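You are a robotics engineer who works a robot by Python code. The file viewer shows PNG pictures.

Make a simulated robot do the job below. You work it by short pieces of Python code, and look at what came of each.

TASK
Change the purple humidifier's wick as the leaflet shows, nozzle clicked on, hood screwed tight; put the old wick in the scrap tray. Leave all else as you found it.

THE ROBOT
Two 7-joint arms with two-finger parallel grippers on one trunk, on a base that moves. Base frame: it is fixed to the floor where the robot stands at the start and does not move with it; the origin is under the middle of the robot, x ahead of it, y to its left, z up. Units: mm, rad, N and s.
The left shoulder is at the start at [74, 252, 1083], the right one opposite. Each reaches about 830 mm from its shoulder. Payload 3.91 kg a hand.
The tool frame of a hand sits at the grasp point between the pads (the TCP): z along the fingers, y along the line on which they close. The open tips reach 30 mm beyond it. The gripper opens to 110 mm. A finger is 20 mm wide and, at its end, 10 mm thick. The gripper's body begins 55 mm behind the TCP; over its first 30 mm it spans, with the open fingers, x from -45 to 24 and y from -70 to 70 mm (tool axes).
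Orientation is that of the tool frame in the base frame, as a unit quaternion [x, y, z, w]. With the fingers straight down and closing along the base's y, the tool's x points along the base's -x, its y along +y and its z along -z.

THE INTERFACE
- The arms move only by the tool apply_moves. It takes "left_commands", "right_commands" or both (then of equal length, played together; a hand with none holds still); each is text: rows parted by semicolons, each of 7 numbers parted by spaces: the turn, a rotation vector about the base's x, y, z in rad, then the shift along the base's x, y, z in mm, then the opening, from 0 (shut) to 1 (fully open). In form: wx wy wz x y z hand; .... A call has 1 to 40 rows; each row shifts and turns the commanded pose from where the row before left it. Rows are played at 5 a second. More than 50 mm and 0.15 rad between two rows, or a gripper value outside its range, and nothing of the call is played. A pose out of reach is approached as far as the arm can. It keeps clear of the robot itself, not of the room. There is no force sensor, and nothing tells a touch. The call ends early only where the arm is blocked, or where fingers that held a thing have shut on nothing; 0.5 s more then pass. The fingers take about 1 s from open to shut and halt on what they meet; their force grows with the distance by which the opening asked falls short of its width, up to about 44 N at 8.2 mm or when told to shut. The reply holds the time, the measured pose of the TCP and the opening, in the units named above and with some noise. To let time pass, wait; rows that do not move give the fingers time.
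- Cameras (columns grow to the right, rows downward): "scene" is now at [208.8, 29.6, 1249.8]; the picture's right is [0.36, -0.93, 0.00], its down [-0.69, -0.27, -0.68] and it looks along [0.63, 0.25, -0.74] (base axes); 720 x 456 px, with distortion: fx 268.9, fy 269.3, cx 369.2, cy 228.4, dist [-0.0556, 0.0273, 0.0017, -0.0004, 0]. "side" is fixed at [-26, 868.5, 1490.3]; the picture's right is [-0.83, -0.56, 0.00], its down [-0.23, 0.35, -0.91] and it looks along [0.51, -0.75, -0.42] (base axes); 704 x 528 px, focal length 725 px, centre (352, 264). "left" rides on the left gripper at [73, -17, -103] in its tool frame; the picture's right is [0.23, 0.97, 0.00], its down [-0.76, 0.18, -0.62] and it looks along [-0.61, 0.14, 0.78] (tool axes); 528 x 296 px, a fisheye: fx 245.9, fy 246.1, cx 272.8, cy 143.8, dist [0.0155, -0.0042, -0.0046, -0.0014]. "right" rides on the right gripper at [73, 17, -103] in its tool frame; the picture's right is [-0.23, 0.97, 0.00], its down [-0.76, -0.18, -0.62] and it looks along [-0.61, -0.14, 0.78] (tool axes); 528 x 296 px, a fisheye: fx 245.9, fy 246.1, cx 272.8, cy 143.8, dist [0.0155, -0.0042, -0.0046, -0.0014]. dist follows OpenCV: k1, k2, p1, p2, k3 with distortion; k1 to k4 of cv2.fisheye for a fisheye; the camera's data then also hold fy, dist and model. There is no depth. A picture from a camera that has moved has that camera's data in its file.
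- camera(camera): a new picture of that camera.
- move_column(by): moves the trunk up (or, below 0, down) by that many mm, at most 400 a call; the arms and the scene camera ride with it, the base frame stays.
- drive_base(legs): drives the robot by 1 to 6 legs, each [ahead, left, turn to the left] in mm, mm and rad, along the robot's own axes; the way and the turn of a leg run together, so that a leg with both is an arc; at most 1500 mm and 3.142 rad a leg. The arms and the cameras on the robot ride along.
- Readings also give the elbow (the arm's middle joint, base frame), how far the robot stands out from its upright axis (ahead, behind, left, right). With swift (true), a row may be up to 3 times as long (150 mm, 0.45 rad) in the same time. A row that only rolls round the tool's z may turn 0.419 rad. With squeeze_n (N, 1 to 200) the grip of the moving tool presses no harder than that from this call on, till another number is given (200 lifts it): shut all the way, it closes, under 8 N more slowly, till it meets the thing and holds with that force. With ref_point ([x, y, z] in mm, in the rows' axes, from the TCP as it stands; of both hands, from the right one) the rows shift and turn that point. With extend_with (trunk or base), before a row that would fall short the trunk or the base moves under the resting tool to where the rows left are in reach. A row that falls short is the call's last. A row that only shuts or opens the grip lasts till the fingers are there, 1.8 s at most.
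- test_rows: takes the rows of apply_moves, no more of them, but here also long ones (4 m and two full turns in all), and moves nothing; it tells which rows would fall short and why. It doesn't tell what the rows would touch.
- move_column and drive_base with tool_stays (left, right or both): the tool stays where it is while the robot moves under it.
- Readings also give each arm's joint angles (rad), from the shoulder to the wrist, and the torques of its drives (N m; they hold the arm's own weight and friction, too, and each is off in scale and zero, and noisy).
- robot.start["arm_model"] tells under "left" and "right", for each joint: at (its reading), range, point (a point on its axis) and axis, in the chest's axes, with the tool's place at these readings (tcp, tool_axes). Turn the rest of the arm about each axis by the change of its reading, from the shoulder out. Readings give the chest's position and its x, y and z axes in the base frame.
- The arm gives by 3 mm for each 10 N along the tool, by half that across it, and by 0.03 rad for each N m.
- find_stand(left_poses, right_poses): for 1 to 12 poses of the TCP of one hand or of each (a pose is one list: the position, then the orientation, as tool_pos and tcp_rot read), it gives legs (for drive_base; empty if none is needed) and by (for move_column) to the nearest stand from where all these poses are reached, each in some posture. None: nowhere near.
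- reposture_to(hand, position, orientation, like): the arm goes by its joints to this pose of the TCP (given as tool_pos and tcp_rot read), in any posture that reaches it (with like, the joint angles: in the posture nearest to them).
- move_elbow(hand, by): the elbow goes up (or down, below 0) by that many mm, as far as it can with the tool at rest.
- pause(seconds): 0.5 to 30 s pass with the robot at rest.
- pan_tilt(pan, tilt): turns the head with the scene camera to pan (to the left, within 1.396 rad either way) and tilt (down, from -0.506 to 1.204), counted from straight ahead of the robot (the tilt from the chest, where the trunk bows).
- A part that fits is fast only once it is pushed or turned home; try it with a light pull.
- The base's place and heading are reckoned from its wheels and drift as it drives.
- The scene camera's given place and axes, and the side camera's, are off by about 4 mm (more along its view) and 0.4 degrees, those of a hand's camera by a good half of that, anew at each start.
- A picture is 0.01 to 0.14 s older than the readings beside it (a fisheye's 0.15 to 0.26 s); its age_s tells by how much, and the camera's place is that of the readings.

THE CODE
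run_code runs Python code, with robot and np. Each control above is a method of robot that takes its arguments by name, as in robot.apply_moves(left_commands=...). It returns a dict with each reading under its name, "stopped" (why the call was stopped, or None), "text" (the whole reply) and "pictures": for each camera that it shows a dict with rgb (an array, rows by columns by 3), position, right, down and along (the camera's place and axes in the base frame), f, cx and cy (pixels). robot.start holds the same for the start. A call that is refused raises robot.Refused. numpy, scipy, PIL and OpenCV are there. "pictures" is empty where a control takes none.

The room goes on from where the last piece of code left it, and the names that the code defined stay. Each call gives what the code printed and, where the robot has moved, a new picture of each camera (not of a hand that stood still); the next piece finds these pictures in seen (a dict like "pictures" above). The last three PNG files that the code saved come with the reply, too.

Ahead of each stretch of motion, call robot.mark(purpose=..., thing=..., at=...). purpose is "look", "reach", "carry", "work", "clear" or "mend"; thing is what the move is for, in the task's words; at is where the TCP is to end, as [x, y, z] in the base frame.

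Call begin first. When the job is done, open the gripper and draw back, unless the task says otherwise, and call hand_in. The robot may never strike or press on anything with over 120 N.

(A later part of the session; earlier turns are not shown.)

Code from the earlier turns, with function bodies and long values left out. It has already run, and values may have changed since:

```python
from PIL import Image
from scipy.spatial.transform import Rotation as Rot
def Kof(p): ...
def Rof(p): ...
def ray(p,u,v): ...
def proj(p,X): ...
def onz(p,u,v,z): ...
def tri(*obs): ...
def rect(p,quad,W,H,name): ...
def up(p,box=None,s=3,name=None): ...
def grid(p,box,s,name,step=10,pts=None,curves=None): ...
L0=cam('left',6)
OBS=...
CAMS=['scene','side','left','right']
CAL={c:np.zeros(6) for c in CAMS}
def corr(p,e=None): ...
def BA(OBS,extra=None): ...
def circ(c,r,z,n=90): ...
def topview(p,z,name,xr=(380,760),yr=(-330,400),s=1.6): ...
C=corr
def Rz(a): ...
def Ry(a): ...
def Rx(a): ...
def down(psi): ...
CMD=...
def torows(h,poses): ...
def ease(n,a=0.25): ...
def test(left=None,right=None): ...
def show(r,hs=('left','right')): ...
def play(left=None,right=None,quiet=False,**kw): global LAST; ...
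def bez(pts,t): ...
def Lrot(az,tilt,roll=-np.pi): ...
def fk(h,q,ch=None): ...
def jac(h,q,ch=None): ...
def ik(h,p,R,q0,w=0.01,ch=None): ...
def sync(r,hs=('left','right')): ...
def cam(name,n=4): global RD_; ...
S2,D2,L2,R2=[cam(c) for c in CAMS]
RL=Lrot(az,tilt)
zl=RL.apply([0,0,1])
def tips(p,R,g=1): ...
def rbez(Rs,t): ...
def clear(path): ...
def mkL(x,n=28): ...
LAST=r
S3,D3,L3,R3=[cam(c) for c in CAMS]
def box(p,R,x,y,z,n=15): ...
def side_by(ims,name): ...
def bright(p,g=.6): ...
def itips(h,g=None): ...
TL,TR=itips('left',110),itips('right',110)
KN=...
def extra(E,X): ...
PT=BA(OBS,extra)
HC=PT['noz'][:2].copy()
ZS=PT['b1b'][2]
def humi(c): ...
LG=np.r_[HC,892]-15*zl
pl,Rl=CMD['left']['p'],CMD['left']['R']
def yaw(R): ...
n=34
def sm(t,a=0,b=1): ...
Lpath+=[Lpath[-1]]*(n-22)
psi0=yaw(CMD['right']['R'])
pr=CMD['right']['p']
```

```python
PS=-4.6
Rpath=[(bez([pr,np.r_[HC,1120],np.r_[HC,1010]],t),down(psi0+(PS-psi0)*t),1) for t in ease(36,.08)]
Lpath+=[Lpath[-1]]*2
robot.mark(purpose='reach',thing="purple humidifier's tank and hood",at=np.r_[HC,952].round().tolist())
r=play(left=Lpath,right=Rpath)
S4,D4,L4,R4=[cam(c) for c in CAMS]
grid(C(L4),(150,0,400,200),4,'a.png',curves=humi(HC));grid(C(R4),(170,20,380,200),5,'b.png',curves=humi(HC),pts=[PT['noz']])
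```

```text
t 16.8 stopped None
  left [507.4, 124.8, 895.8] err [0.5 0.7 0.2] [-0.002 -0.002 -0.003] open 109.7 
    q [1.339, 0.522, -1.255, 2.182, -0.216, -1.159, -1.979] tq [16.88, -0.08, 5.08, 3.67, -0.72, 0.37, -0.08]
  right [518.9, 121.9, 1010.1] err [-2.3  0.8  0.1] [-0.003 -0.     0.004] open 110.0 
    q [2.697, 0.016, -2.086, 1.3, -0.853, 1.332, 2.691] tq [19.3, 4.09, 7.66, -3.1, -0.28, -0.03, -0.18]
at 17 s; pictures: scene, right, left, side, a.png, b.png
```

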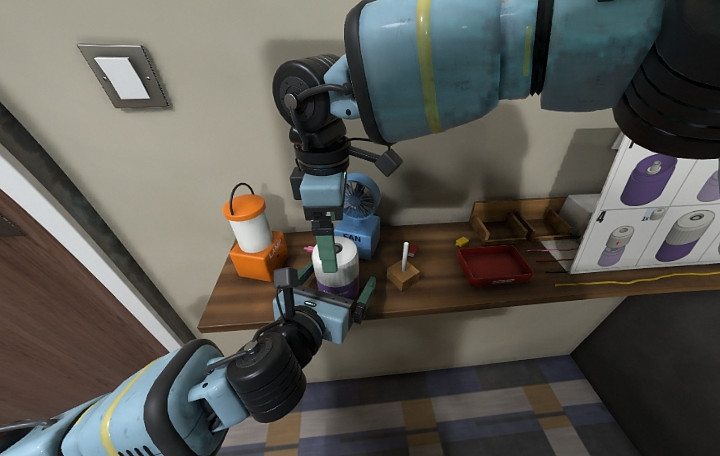

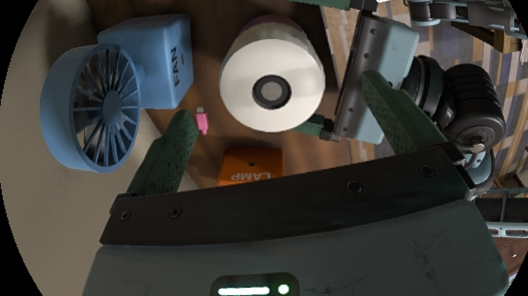

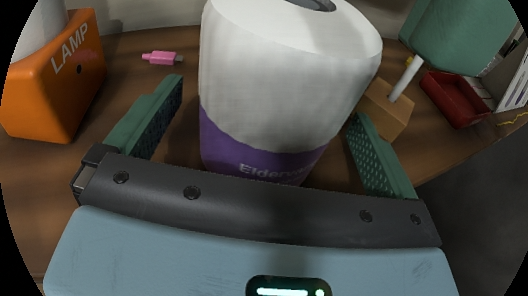

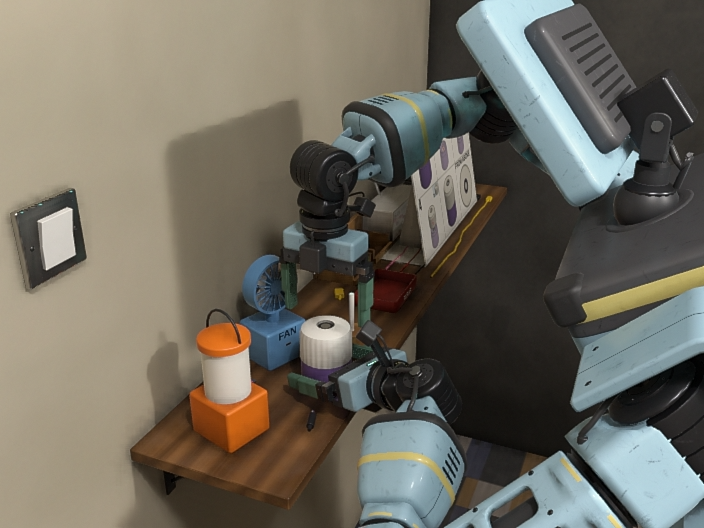

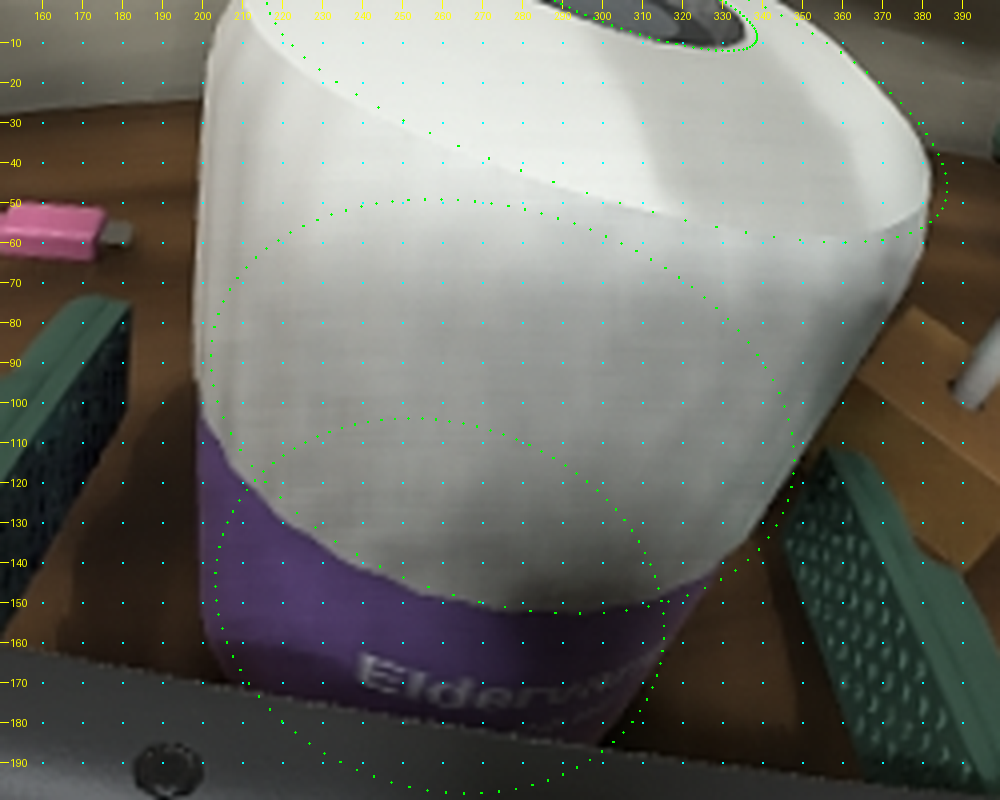

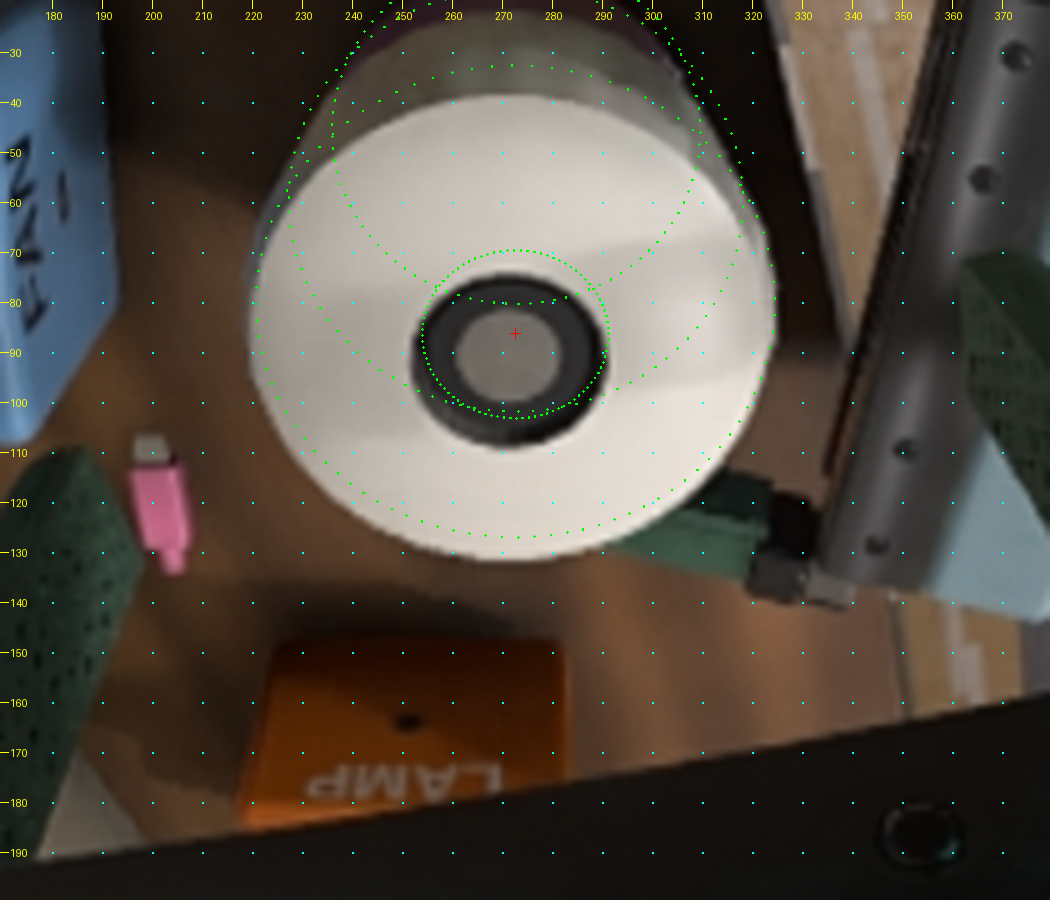

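```python
print(LAST['text'])
print(onz(C(R4),271,90.7,960.5))
OBS['noz'].append((R4,271,90.7))
OBS['pink']=[(R4,199.3,106.5),(L4,182.3,57.8),(L3,86.5,53),(R2,355.3,121.7),(L0,223.5,141)]
OBS['lamphole']=[(R4,251,164),(L4,77,69),(S2,277.3,255.2)]
OBS['wtop'].append((L4,418,59.5));OBS['wbase'].append((L4,391,98.5))
PT=BA(OBS,extra)
print(np.round(np.array(extra(CAL,PT)).reshape(-1,2)*.6,1).tolist())
print(onz(C(R4),271,90.7,960.5))
HC=PT['noz'][:2].copy()
grid(C(L4),(150,0,450,200),4,'a.png',curves=humi(HC),pts=[PT['wtop'],PT['wbase']]);grid(C(R4),(170,20,380,200),5,'b.png',curves=humi(HC),pts=[PT['noz']])
```

```text
time_s: 16.8
left_tool_pos: [507.4, 124.8, 895.8]
left_tcp_rot: [0.783, -0.083, 0.613, 0.066]
left_opening: 109.7
left_joint angles: [1.339, 0.522, -1.255, 2.182, -0.216, -1.159, -1.979]
left_joint torques: [16.88, -0.08, 5.08, 3.67, -0.72, 0.37, -0.08]
left_elbow: [214.1, 444.4, 878.8]
right_tool_pos: [518.9, 121.9, 1010.1]
right_tcp_rot: [0.747, -0.665, 0.001, 0.001]
right_opening: 110.0
right_joint angles: [2.697, 0.016, -2.086, 1.3, -0.853, 1.332, 2.691]
right_joint torques: [19.3, 4.09, 7.66, -3.1, -0.28, -0.03, -0.18]
right_elbow: [400.5, -156.5, 1256.5]
left joints allow a turn about the tool's z of: [2.443, -2.793]
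right joints allow a turn about the tool's z of: [0.524, -5.76]
trunk travel left (down, up): [-347.0, 167.0]
robot x, y, heading: [1.7, 0.4, 0.199]
stands out: [604.0, 307.0, 463.0, 319.0]
chest position: [56.0, 10.9, 1092.9]
chest axes: [[0.8408, 0.1692, -0.5141], [-0.1974, 0.9803, -0.0001], [0.504, 0.1015, 0.8577]]
head pan, tilt: [-0.098, 0.681]
[522.63171524 124.27438008 960.5       ]
scene [ 0.8892  0.6454 -7.5056 -0.0099  0.0022  0.0016]
side [ 0.9174  0.1457 -0.6636 -0.001   0.0018 -0.0016]
left [ 1.0339 -0.3473 -2.1468 -0.0004  0.0022 -0.0032]
right [-0.9328  2.3999  2.6909  0.0008  0.0007  0.0013]
noz [522.  121.9 960. ] [0.3, 0.4, 0.2, 0.5, 1.5, 0.2, 0.4, 3.4]
wtop [566.2   4.1 939.2] [2.1, 1.9, 1.9, 1.8, 0.8, 16.6]
wbase [554.8   4.3 886.1] [0.3, 0.4, 0.2, 0.6, 0.2, 0.1, 0.8, 1.7]
b1 [524.9   4.9 886.8] [0.2, 0.1, 0.4, 0.4, 0.1, 0.4, 0.5]
b1b [523.9   5.5 862.5] [0.3, 0.4, 0.4, 0.4, 0.4, 0.3, 0.2]
b2 [553.5 -26.5 886.4] [0.7, 0.4, 0.1, 0.6, 0.1, 0.5, 0.5]
b3 [556.2  35.  885.8] [0.4, 0.1, 0.2, 0.3, 0.6, 0.4]
pen [492.4 193.5 864.5] [0.4, 1.5, 0.3, 0.6, 0.7, 0.2, 0.5, 1.1]
fanc [601.   70.5 921.5] [0.5, 0.3, 0.5, 0.3]
pink [616.  180.5 862. ] [0.3, 1.4, 2.3, 0.2, 1.4]
lamphole [563.2 253.4 891.4] [0.5, 0.8, 2.0]
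[[0.4, -0.1], [0.2, -0.1], [-1.1, 0.1], [-0.7, 0.1], [-0.4, -0.1], [-0.2, 0.3], [-0.3, 0.4], [-0.2, 0.7], [0.4, -0.1], [-0.3, -0.6], [0.6, -0.5], [-0.5, 0.3], [-0.7, 0.1], [-0.9, 0.1]]
[522.48173278 124.23131711 960.5       ]
at 17 s; pictures: a.png, b.png
```

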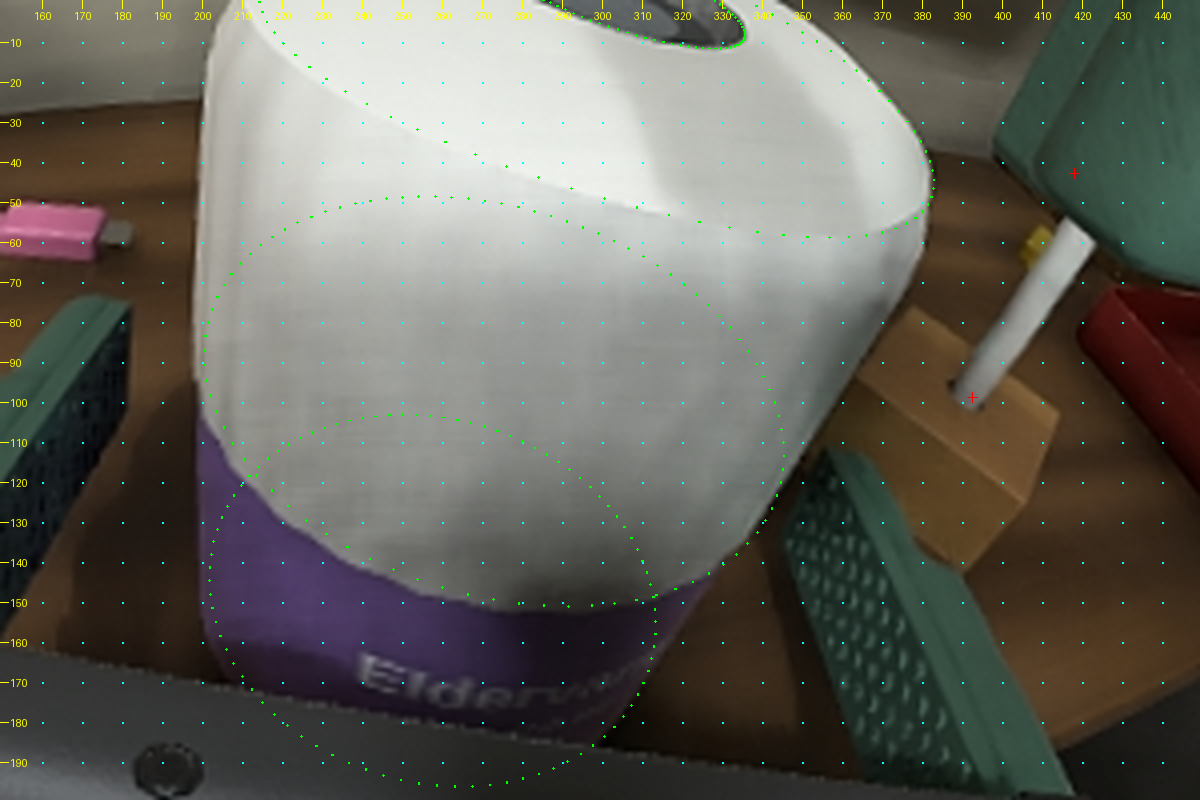

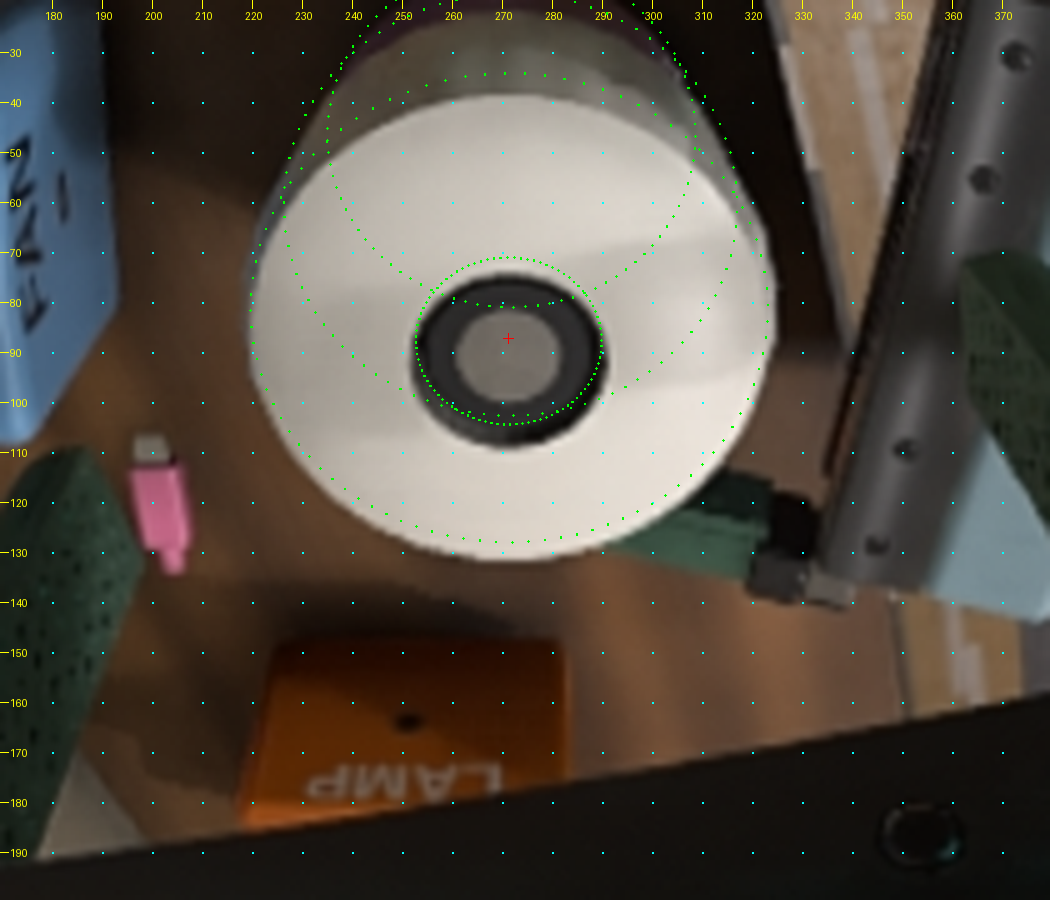

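```python
OBS['wtop'].pop(); 
import io,contextlib
with contextlib.redirect_stdout(io.StringIO()): PT=BA(OBS,extra)
print(PT['wtop'],PT['wbase'],PT['noz'])
AX=np.array([524.3,123.0])
def line(h,p,R=None,g=None,n=8,a=.3,g0=None):
    c=CMD[h];R=c['R'] if R is None else R;g=c['g'] if g is None else g
    return [(c['p']+(np.array(p)-c['p'])*t,rbez([c['R'],R],t),c['g']+(g-c['g'])*t) for t in ease(n,a)]
Rp=line('right',np.r_[AX,948],g=.85,n=8)
Lp=[(LG,RL,g) for g in(.9,.8,.75,.7,.65,.55,.3,0)]
r=play(left=Lp,right=Rp)
S5,D5,L5,R5=[cam(c) for c in CAMS]
def tool(h,r=None):
    r=r or LAST; return np.array(r[h+'_tool_pos']),Rot.from_quat(r[h+'_tcp_rot'])
grid(C(R5),(170,40,380,220),5,'b.png',curves=humi(tool('right')[0]),pts=[np.r_[tool('right')[0][:2],960.5]])
```

```text
[556.60845709   4.40835693 951.90635314] [554.75107957   4.25107637 886.07825495] [521.95795438 121.96523365 960.33288263]
t 18.8 stopped None
  left [507.3, 124.6, 895.7] err [0.4 0.5 0.1] [-0.003 -0.002  0.001] open 74.7 
    q [1.339, 0.518, -1.255, 2.182, -0.22, -1.166, -1.979] tq [17.05, -0.36, 5.07, 3.8, -0.7, 0.32, -0.07]
  right [522.8, 125.0, 948.5] err [-1.5  2.   0.5] [-0.001 -0.001  0.004] open 92.9 
    q [2.609, 0.003, -2.136, 1.342, -0.915, 1.215, 2.723] tq [20.0, 3.19, 7.54, -2.49, -0.22, 0.06, -0.15]
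at 19 s; pictures: scene, right, left, side, b.png
```

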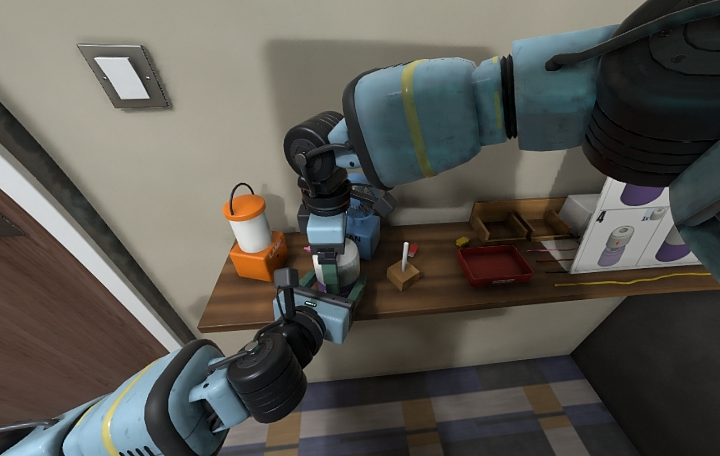

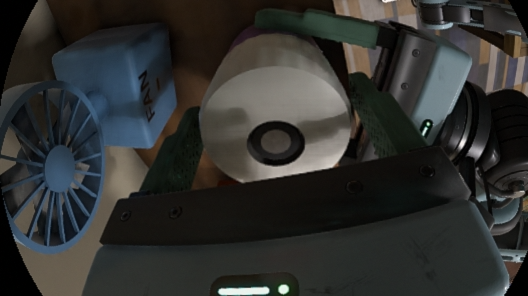

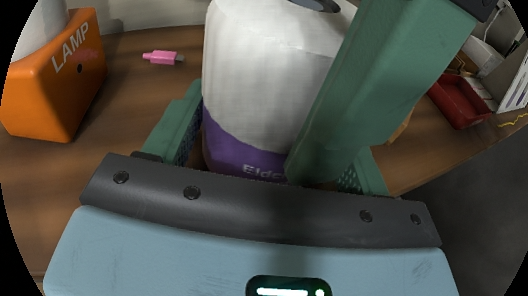

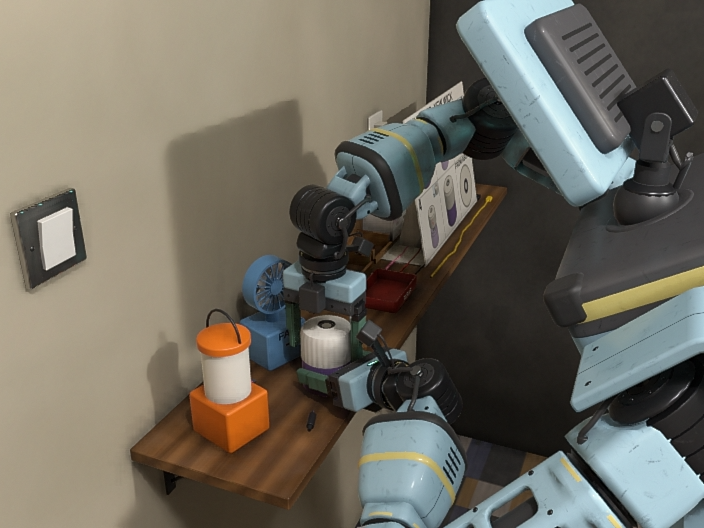

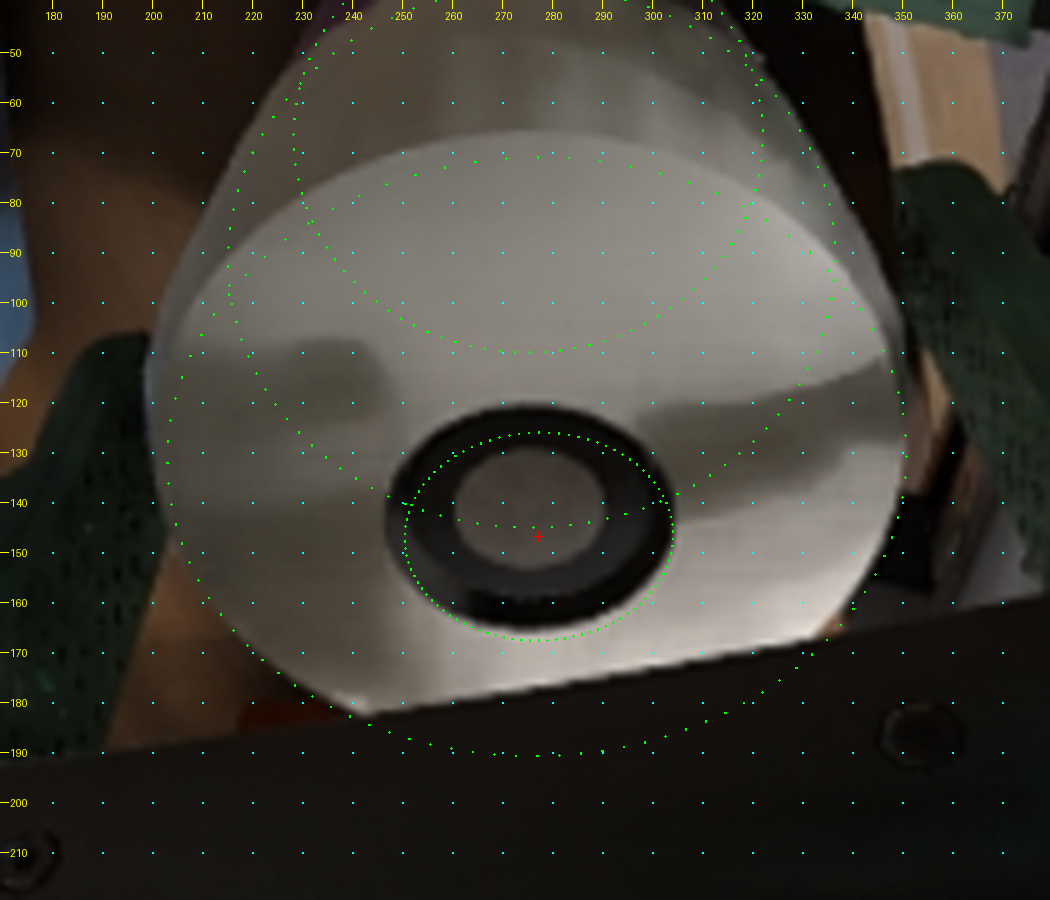

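```python
print(onz(C(R5),275.2,141.2,960.3),tri((C(R5),275.2,141.2),(C(R4),271,90.7)))
AX=AX+[0.7,-2.2]; ZH=948.
r=play(right=[(np.r_[AX,ZH],down(PS),.8),(np.r_[AX,ZH],down(PS),0)])
robot.mark(purpose='work',thing='hood',at=np.r_[AX,ZH+4].round().tolist())
r=play(right=[(np.r_[AX,ZH+a*.5],down(PS+a),0) for a in(.05,.13,.25,.4,.6,.8,1.0)])
```

```text
[523.41623936 121.73511826 960.3       ] (array([523.6, 128.5, 951.6]), [0.5, 0.5])
t 19.9 stopped None
  left [507.4, 124.3, 895.9] err [0.5 0.2 0.3] [-0.    -0.004  0.001] open 74.7 
    q [1.339, 0.517, -1.255, 2.178, -0.22, -1.164, -1.981] tq [16.69, 0.13, 4.73, 4.22, -0.64, 0.2, 0.0]
  right [521.9, 122.3, 947.5] err [-3.1  1.5 -0.5] [0.001 0.001 0.004] open 76.6 
    q [2.609, 0.009, -2.136, 1.347, -0.915, 1.213, 2.723] tq [19.02, 3.89, 6.22, -3.05, -0.75, 0.24, -0.21]
t 21.8 stopped None
  left [508.3, 123.5, 895.4] err [ 1.4 -0.6 -0.2] [0.    0.001 0.001] open 74.7 
    q [1.342, 0.515, -1.253, 2.176, -0.211, -1.168, -1.983] tq [15.39, 0.49, 4.4, 4.5, -0.71, 0.33, 0.04]
  right [520.1, 121.1, 948.6] err [-4.9  0.3  0.1] [ 0.004  0.007 -0.001] open 76.6 
    q [2.515, 0.061, -1.988, 1.347, -1.068, 1.314, 1.789] tq [20.4, 4.37, 7.51, -3.44, -1.2, 0.14, -0.25]
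at 22 s; pictures: scene, right, side
```

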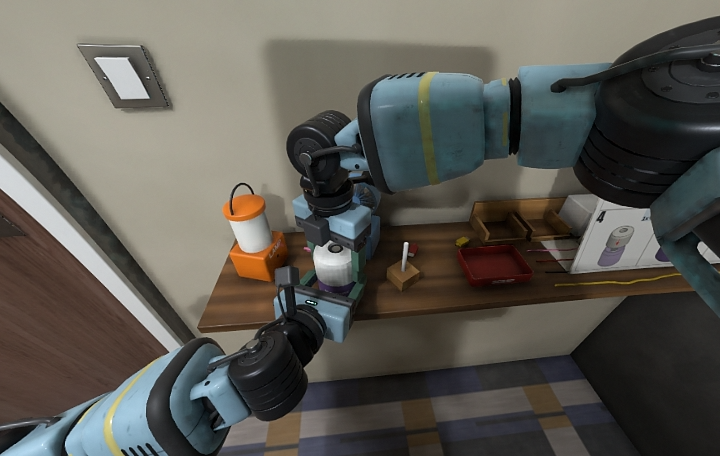

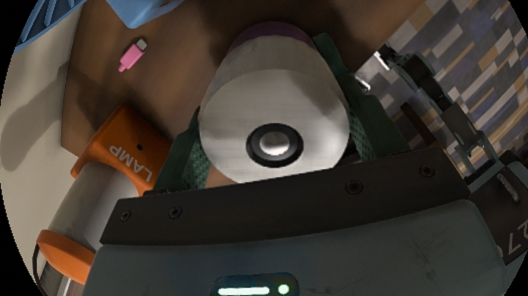

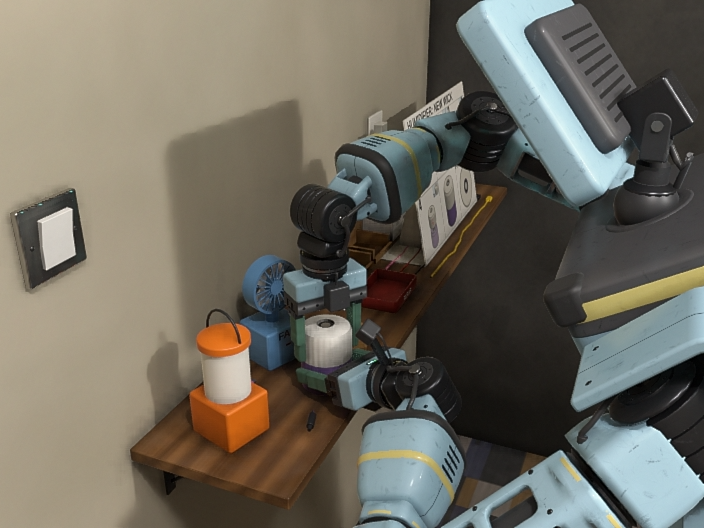

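```python
L6=cam('left')
AX=AX+[-2.7,0.3]
def turn(psi,z,n,quiet=False,g=0,xy=None):
    global PSI
    c=CMD['right'];p1=np.r_[AX if xy is None else xy,z]
    ps=[(c['p']+(p1-c['p'])*t,down(PSI+(psi-PSI)*t),g) for t in ease(n,.15)]
    r=play(right=ps,quiet=quiet);PSI=psi;return r
PSI=PS+1.0
r=turn(PS+2.6,ZH+2.0,8)
L7=cam('left')
side_by([up(p,(170,60,370,200),2.5) for p in(L5,L6,L7)],'a.png')
```

```text
t 23.8 stopped None
  left [507.2, 125.9, 895.5] err [ 0.3  1.8 -0.1] [-0.002 -0.001  0.007] open 74.7 
    q [1.339, 0.518, -1.253, 2.182, -0.218, -1.169, -1.977] tq [16.27, -1.6, 4.23, 4.39, -0.51, 0.82, -0.18]
  right [521.6, 120.5, 948.8] err [-0.7 -0.6 -1.2] [-0.002 -0.001 -0.006] open 76.6 
    q [2.412, 0.101, -1.831, 1.358, -1.225, 1.424, 0.251] tq [21.08, 0.81, 10.47, -1.37, -0.22, -0.49, -0.24]
at 24 s; pictures: scene, right, side, a.png
```

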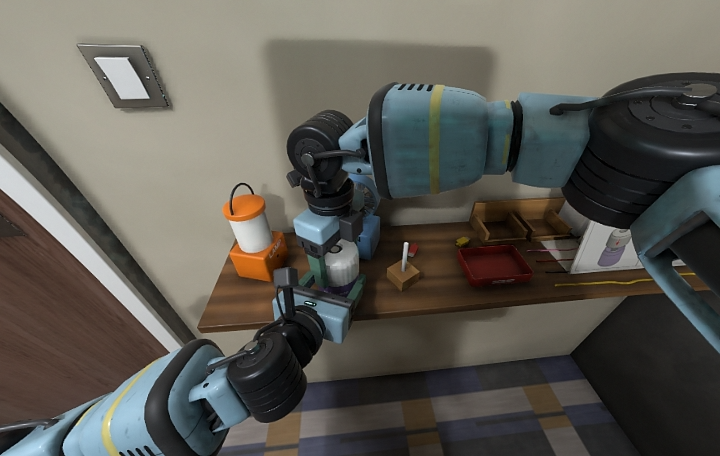

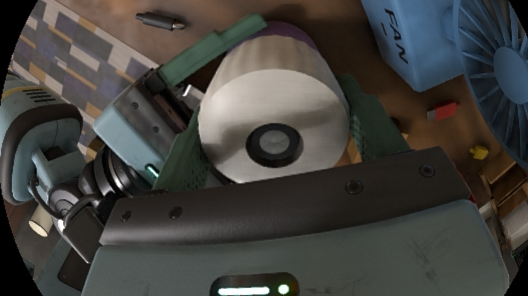

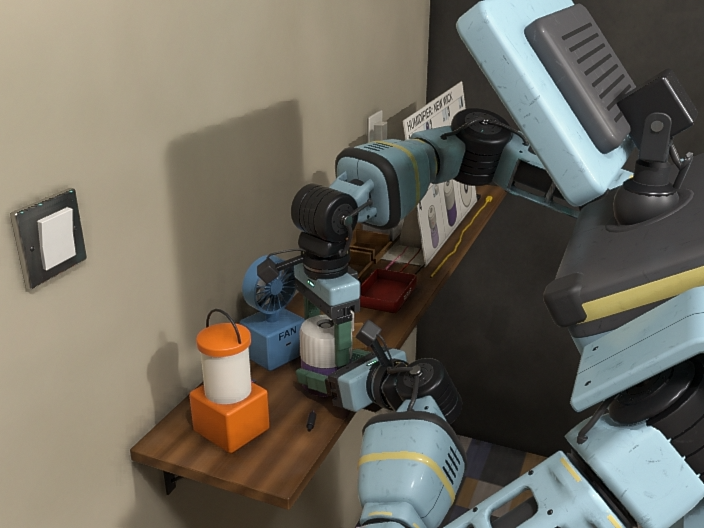

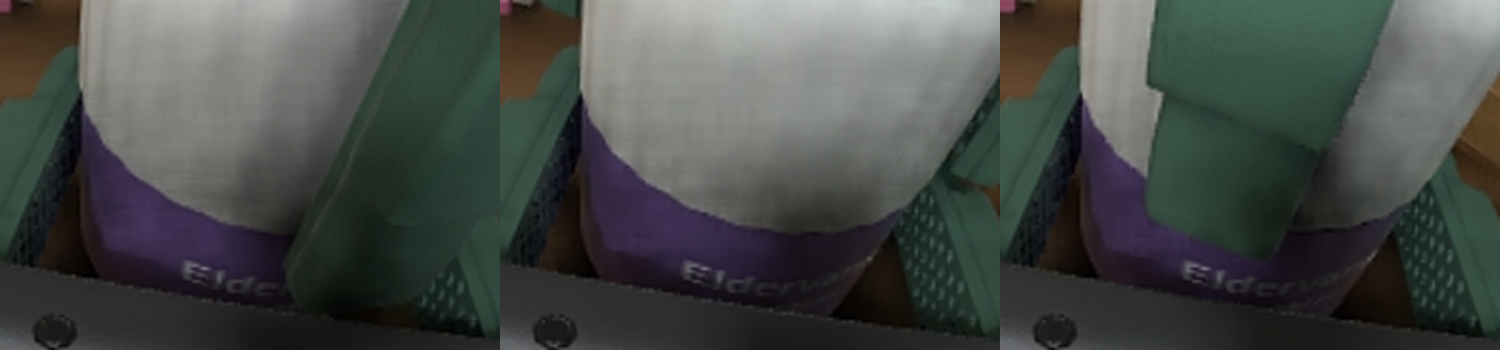

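```python
AX=AX+[0,-0.7]
r=turn(PS+5.7,ZH+4.5,12)
L8=cam('left')
side_by([up(p,(170,0,400,200),2.5) for p in(L6,L8)],'a.png')
print(r['text'][-600:])
```

```text
t 26.6 stopped None
  left [506.8, 122.6, 895.9] err [-0.1 -1.5  0.3] [-0.001 -0.006 -0.004] open 74.7 
    q [1.337, 0.517, -1.258, 2.183, -0.225, -1.164, -1.979] tq [17.58, 1.32, 5.82, 2.45, -0.87, -0.19, 0.05]
  right [520.3, 123.1, 950.8] err [-2.   2.7 -1.7] [ 0.001 -0.002 -0.003] open 76.6 
    q [2.269, 0.127, -1.618, 1.36, -1.414, 1.573, -2.81] tq [20.36, 1.81, 9.36, 1.06, -0.04, 0.75, -0.22]
1, 950.8]
right_tcp_rot: [-0.521, 0.853, 0.0, 0.001]
right_opening: 76.6
right_joint angles: [2.269, 0.127, -1.618, 1.36, -1.414, 1.573, -2.81]
right_joint torques: [20.36, 1.81, 9.36, 1.06, -0.04, 0.75, -0.22]
right_elbow: [450.3, -180.0, 1132.9]
right joints allow a turn about the tool's z of: [6.283, -0.175]
trunk travel left (down, up): [-347.0, 167.0]
robot x, y, heading: [1.7, 0.4, 0.199]
stands out: [593.0, 307.0, 461.0, 327.0]
chest position: [56.0, 11.0, 1093.2]
chest axes: [[0.841, 0.1692, -0.5139], [-0.1974, 0.9803, -0.0001], [0.5037, 0.1015, 0.8579]]
head pan, tilt: [-0.098, 0.681]
at 27 s; pictures: scene, right, side, a.png
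```

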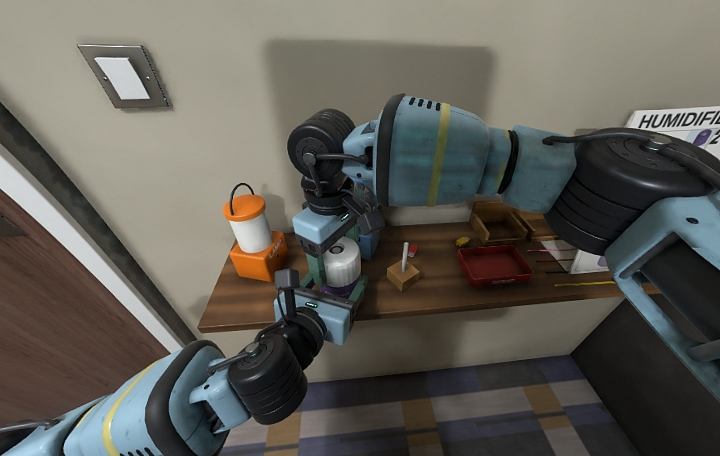

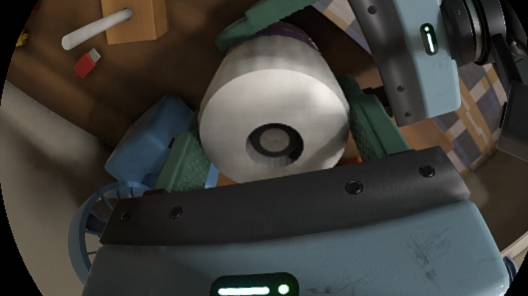

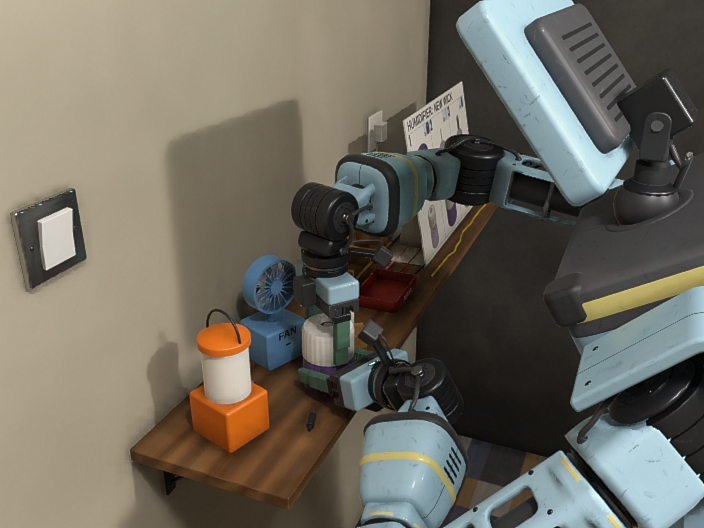

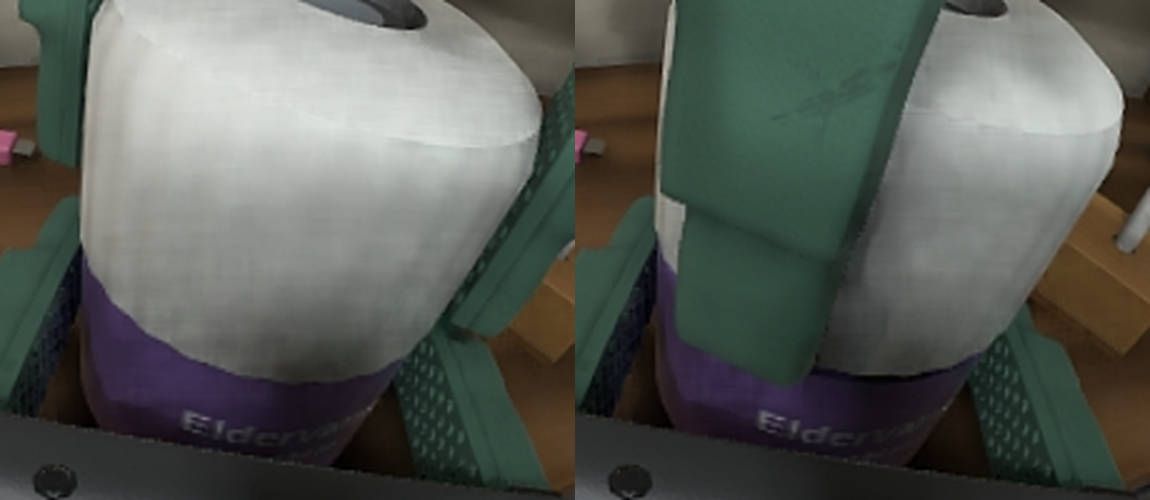

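```python
r=play(right=line('right',np.r_[AX+[.9,2.8],ZH+8.5],n=3))
L9=cam('left');R9=cam('right')
grid(C(L9),(170,0,400,200),4,'a.png',pts=np.r_[itips('right'),tips(*tool('right'),LAST['right_opening']/110)])
```

```text
t 27.4 stopped None
  left [507.0, 123.3, 899.1] err [ 0.1 -0.8  3.5] [-0.002 -0.006 -0.003] open 74.7 
    q [1.339, 0.518, -1.253, 2.185, -0.22, -1.164, -1.979] tq [14.77, 1.61, 4.24, 2.3, -0.2, -0.14, -0.01]
  right [522.0, 122.1, 954.4] err [-1.2 -1.1 -2.1] [ 0.001 -0.002 -0.002] open 76.6 
    q [2.271, 0.122, -1.616, 1.351, -1.412, 1.58, -2.813] tq [23.65, 1.05, 11.23, -0.17, -0.11, 0.49, -0.19]
at 27 s; pictures: scene, side, a.png
```

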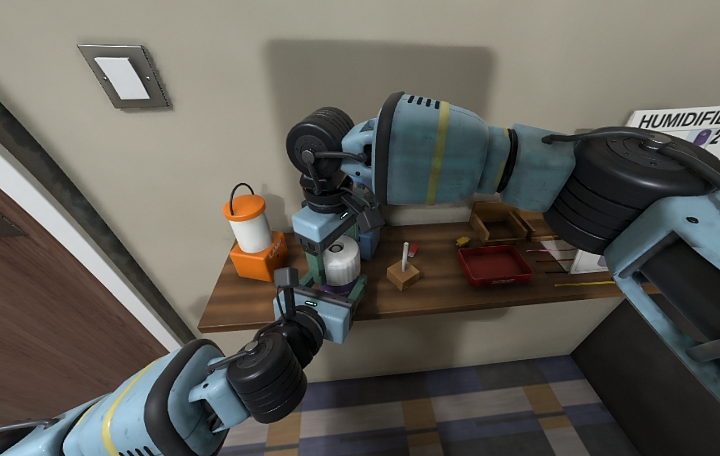

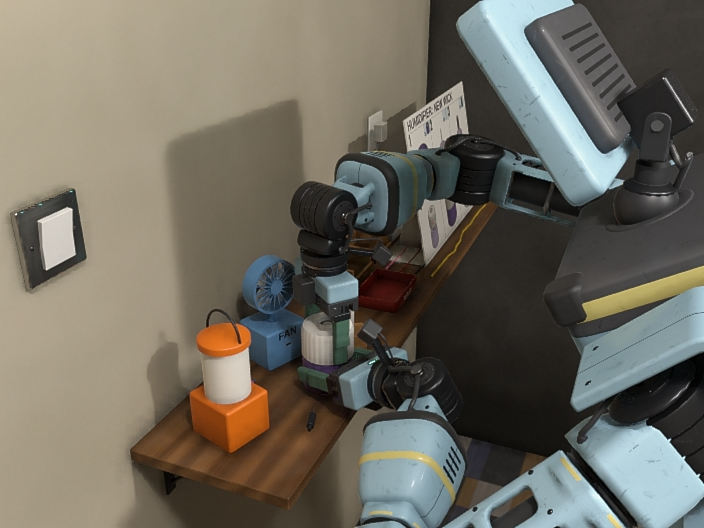

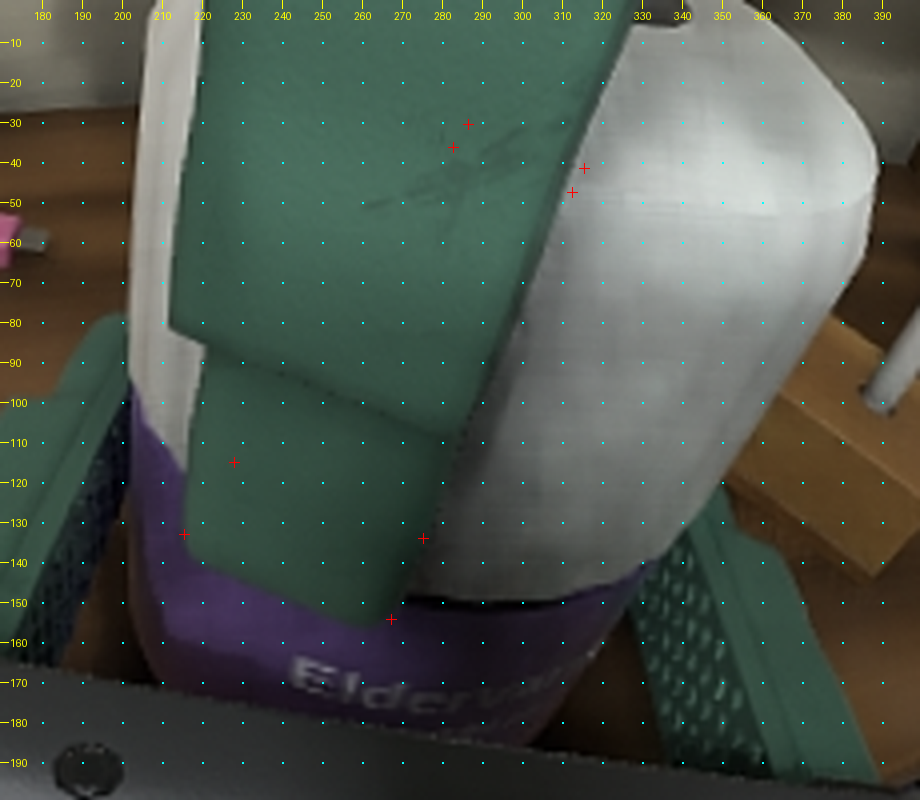

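```python
AX=np.array([523.,122.3]); ZH2=951.3
c=CMD['right']
ps=[(np.r_[c['p'][:2],953.5],c['R'],0),(np.r_[AX,ZH2],c['R'],0),(np.r_[AX,ZH2],c['R'],.82)]
ps+=[(np.r_[AX,ZH2],down(PSI+(PS-PSI)*t),.82) for t in ease(17,.15)]
r=play(right=ps);PSI=PS
R10=cam('right');L10=cam('left')
side_by([grid(C(p),(190,10,360,190),4,None) for p in(R9,R10)],'a.png')
```

```text
t 32.0 stopped None
  left [506.8, 124.7, 895.0] err [-0.1  0.6 -0.6] [-0.002 -0.002 -0.   ] open 74.7 
    q [1.337, 0.52, -1.255, 2.18, -0.22, -1.164, -1.977] tq [17.71, -0.22, 5.21, 4.25, -0.84, 0.31, -0.05]
  right [521.1, 121.6, 951.1] err [-1.9 -0.7 -0.2] [ 0.001 -0.001 -0.005] open 90.4 
    q [2.613, 0.012, -2.131, 1.353, -0.92, 1.216, 2.733] tq [19.41, 2.69, 7.39, -2.55, -0.16, 0.01, -0.19]
at 32 s; pictures: scene, right, side, a.png
```

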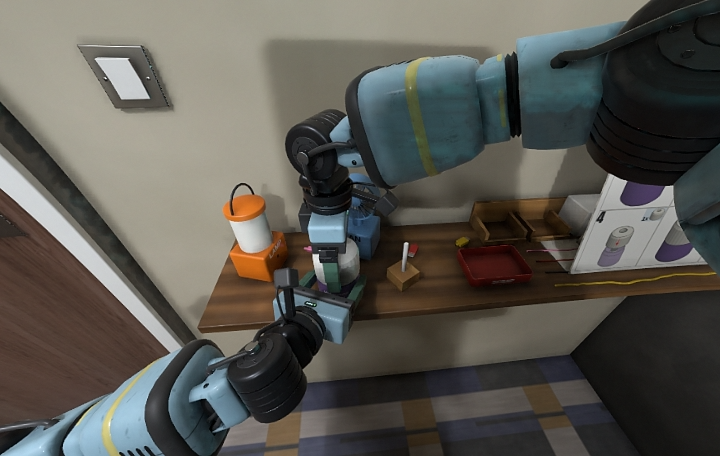

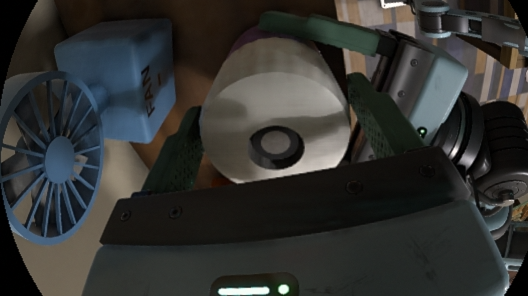

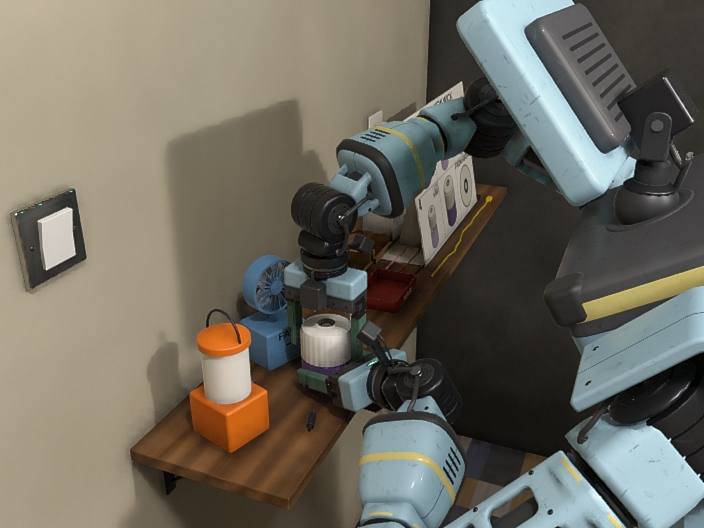

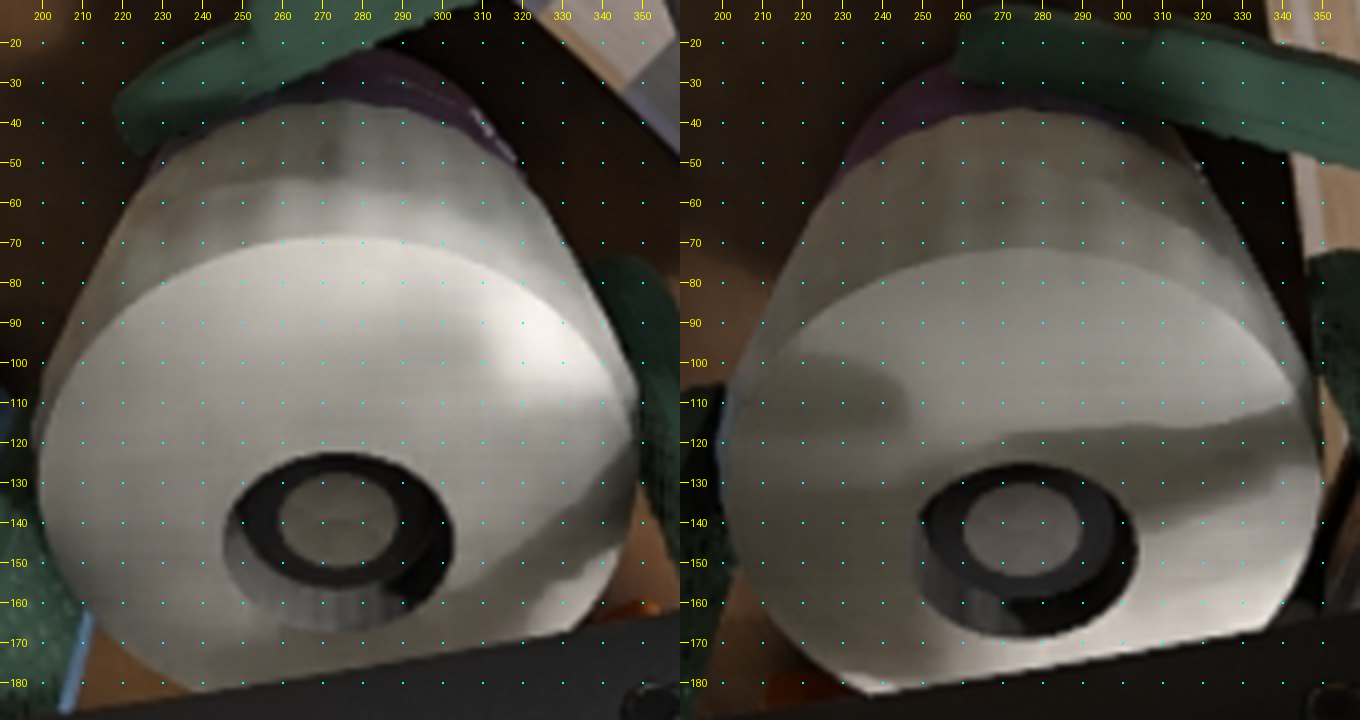

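```python
AX=AX+[0,-0.7]
r=play(right=[(np.r_[AX,ZH2],down(PS),0)]*4)
for a in(1.9,3.8,5.7):
    r=turn(PS+a,ZH2+2.5+a*0.5,7)
    if r['right_tool_pos'][2]-CMD['right']['p'][2]>-0.8: break
R11=cam('right');L11=cam('left')
side_by([grid(C(R11),(190,10,360,190),4,None),grid(C(L11),(190,10,400,190),4,None)],'a.png')
```

```text
t 33.1 stopped None
  left [507.0, 124.5, 895.1] err [ 0.1  0.4 -0.5] [-0.002 -0.002 -0.003] open 74.7 
    q [1.339, 0.52, -1.255, 2.18, -0.218, -1.162, -1.979] tq [17.24, 0.14, 5.22, 3.93, -0.84, 0.26, -0.01]
  right [521.1, 121.3, 951.1] err [-1.9 -0.3 -0.2] [ 0.001 -0.001 -0.002] open 75.6 
    q [2.611, 0.014, -2.129, 1.354, -0.922, 1.216, 2.73] tq [20.21, 4.11, 7.32, -2.6, -0.24, 0.19, -0.13]
t 34.9 stopped None
  left [507.7, 124.1, 897.5] err [0.8 0.  1.9] [-0.002 -0.005 -0.   ] open 74.7 
    q [1.34, 0.517, -1.253, 2.182, -0.216, -1.168, -1.981] tq [15.38, 0.52, 4.0, 2.64, -0.38, -0.16, -0.02]
  right [521.1, 120.3, 953.6] err [-1.9 -1.3 -1.1] [0.003 0.003 0.002] open 75.6 
    q [2.456, 0.093, -1.885, 1.356, -1.166, 1.386, 0.925] tq [22.85, 4.14, 9.98, -2.07, -0.53, 0.36, -0.24]
t 36.8 stopped None
  left [506.3, 124.6, 896.4] err [-0.6  0.5  0.8] [-0.001 -0.002  0.003] open 74.7 
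    q [1.337, 0.52, -1.255, 2.18, -0.222, -1.162, -1.977] tq [16.57, 0.16, 4.83, 3.49, -0.71, 0.28, -0.07]
  right [521.8, 121.6, 956.8] err [-1.2  0.   1.1] [-0.002 -0.004  0.003] open 75.6 
    q [2.356, 0.113, -1.73, 1.349, -1.306, 1.501, -0.941] tq [20.23, 1.18, 9.0, 0.09, -0.11, 0.03, -0.07]
at 37 s; pictures: scene, right, side, a.png
```

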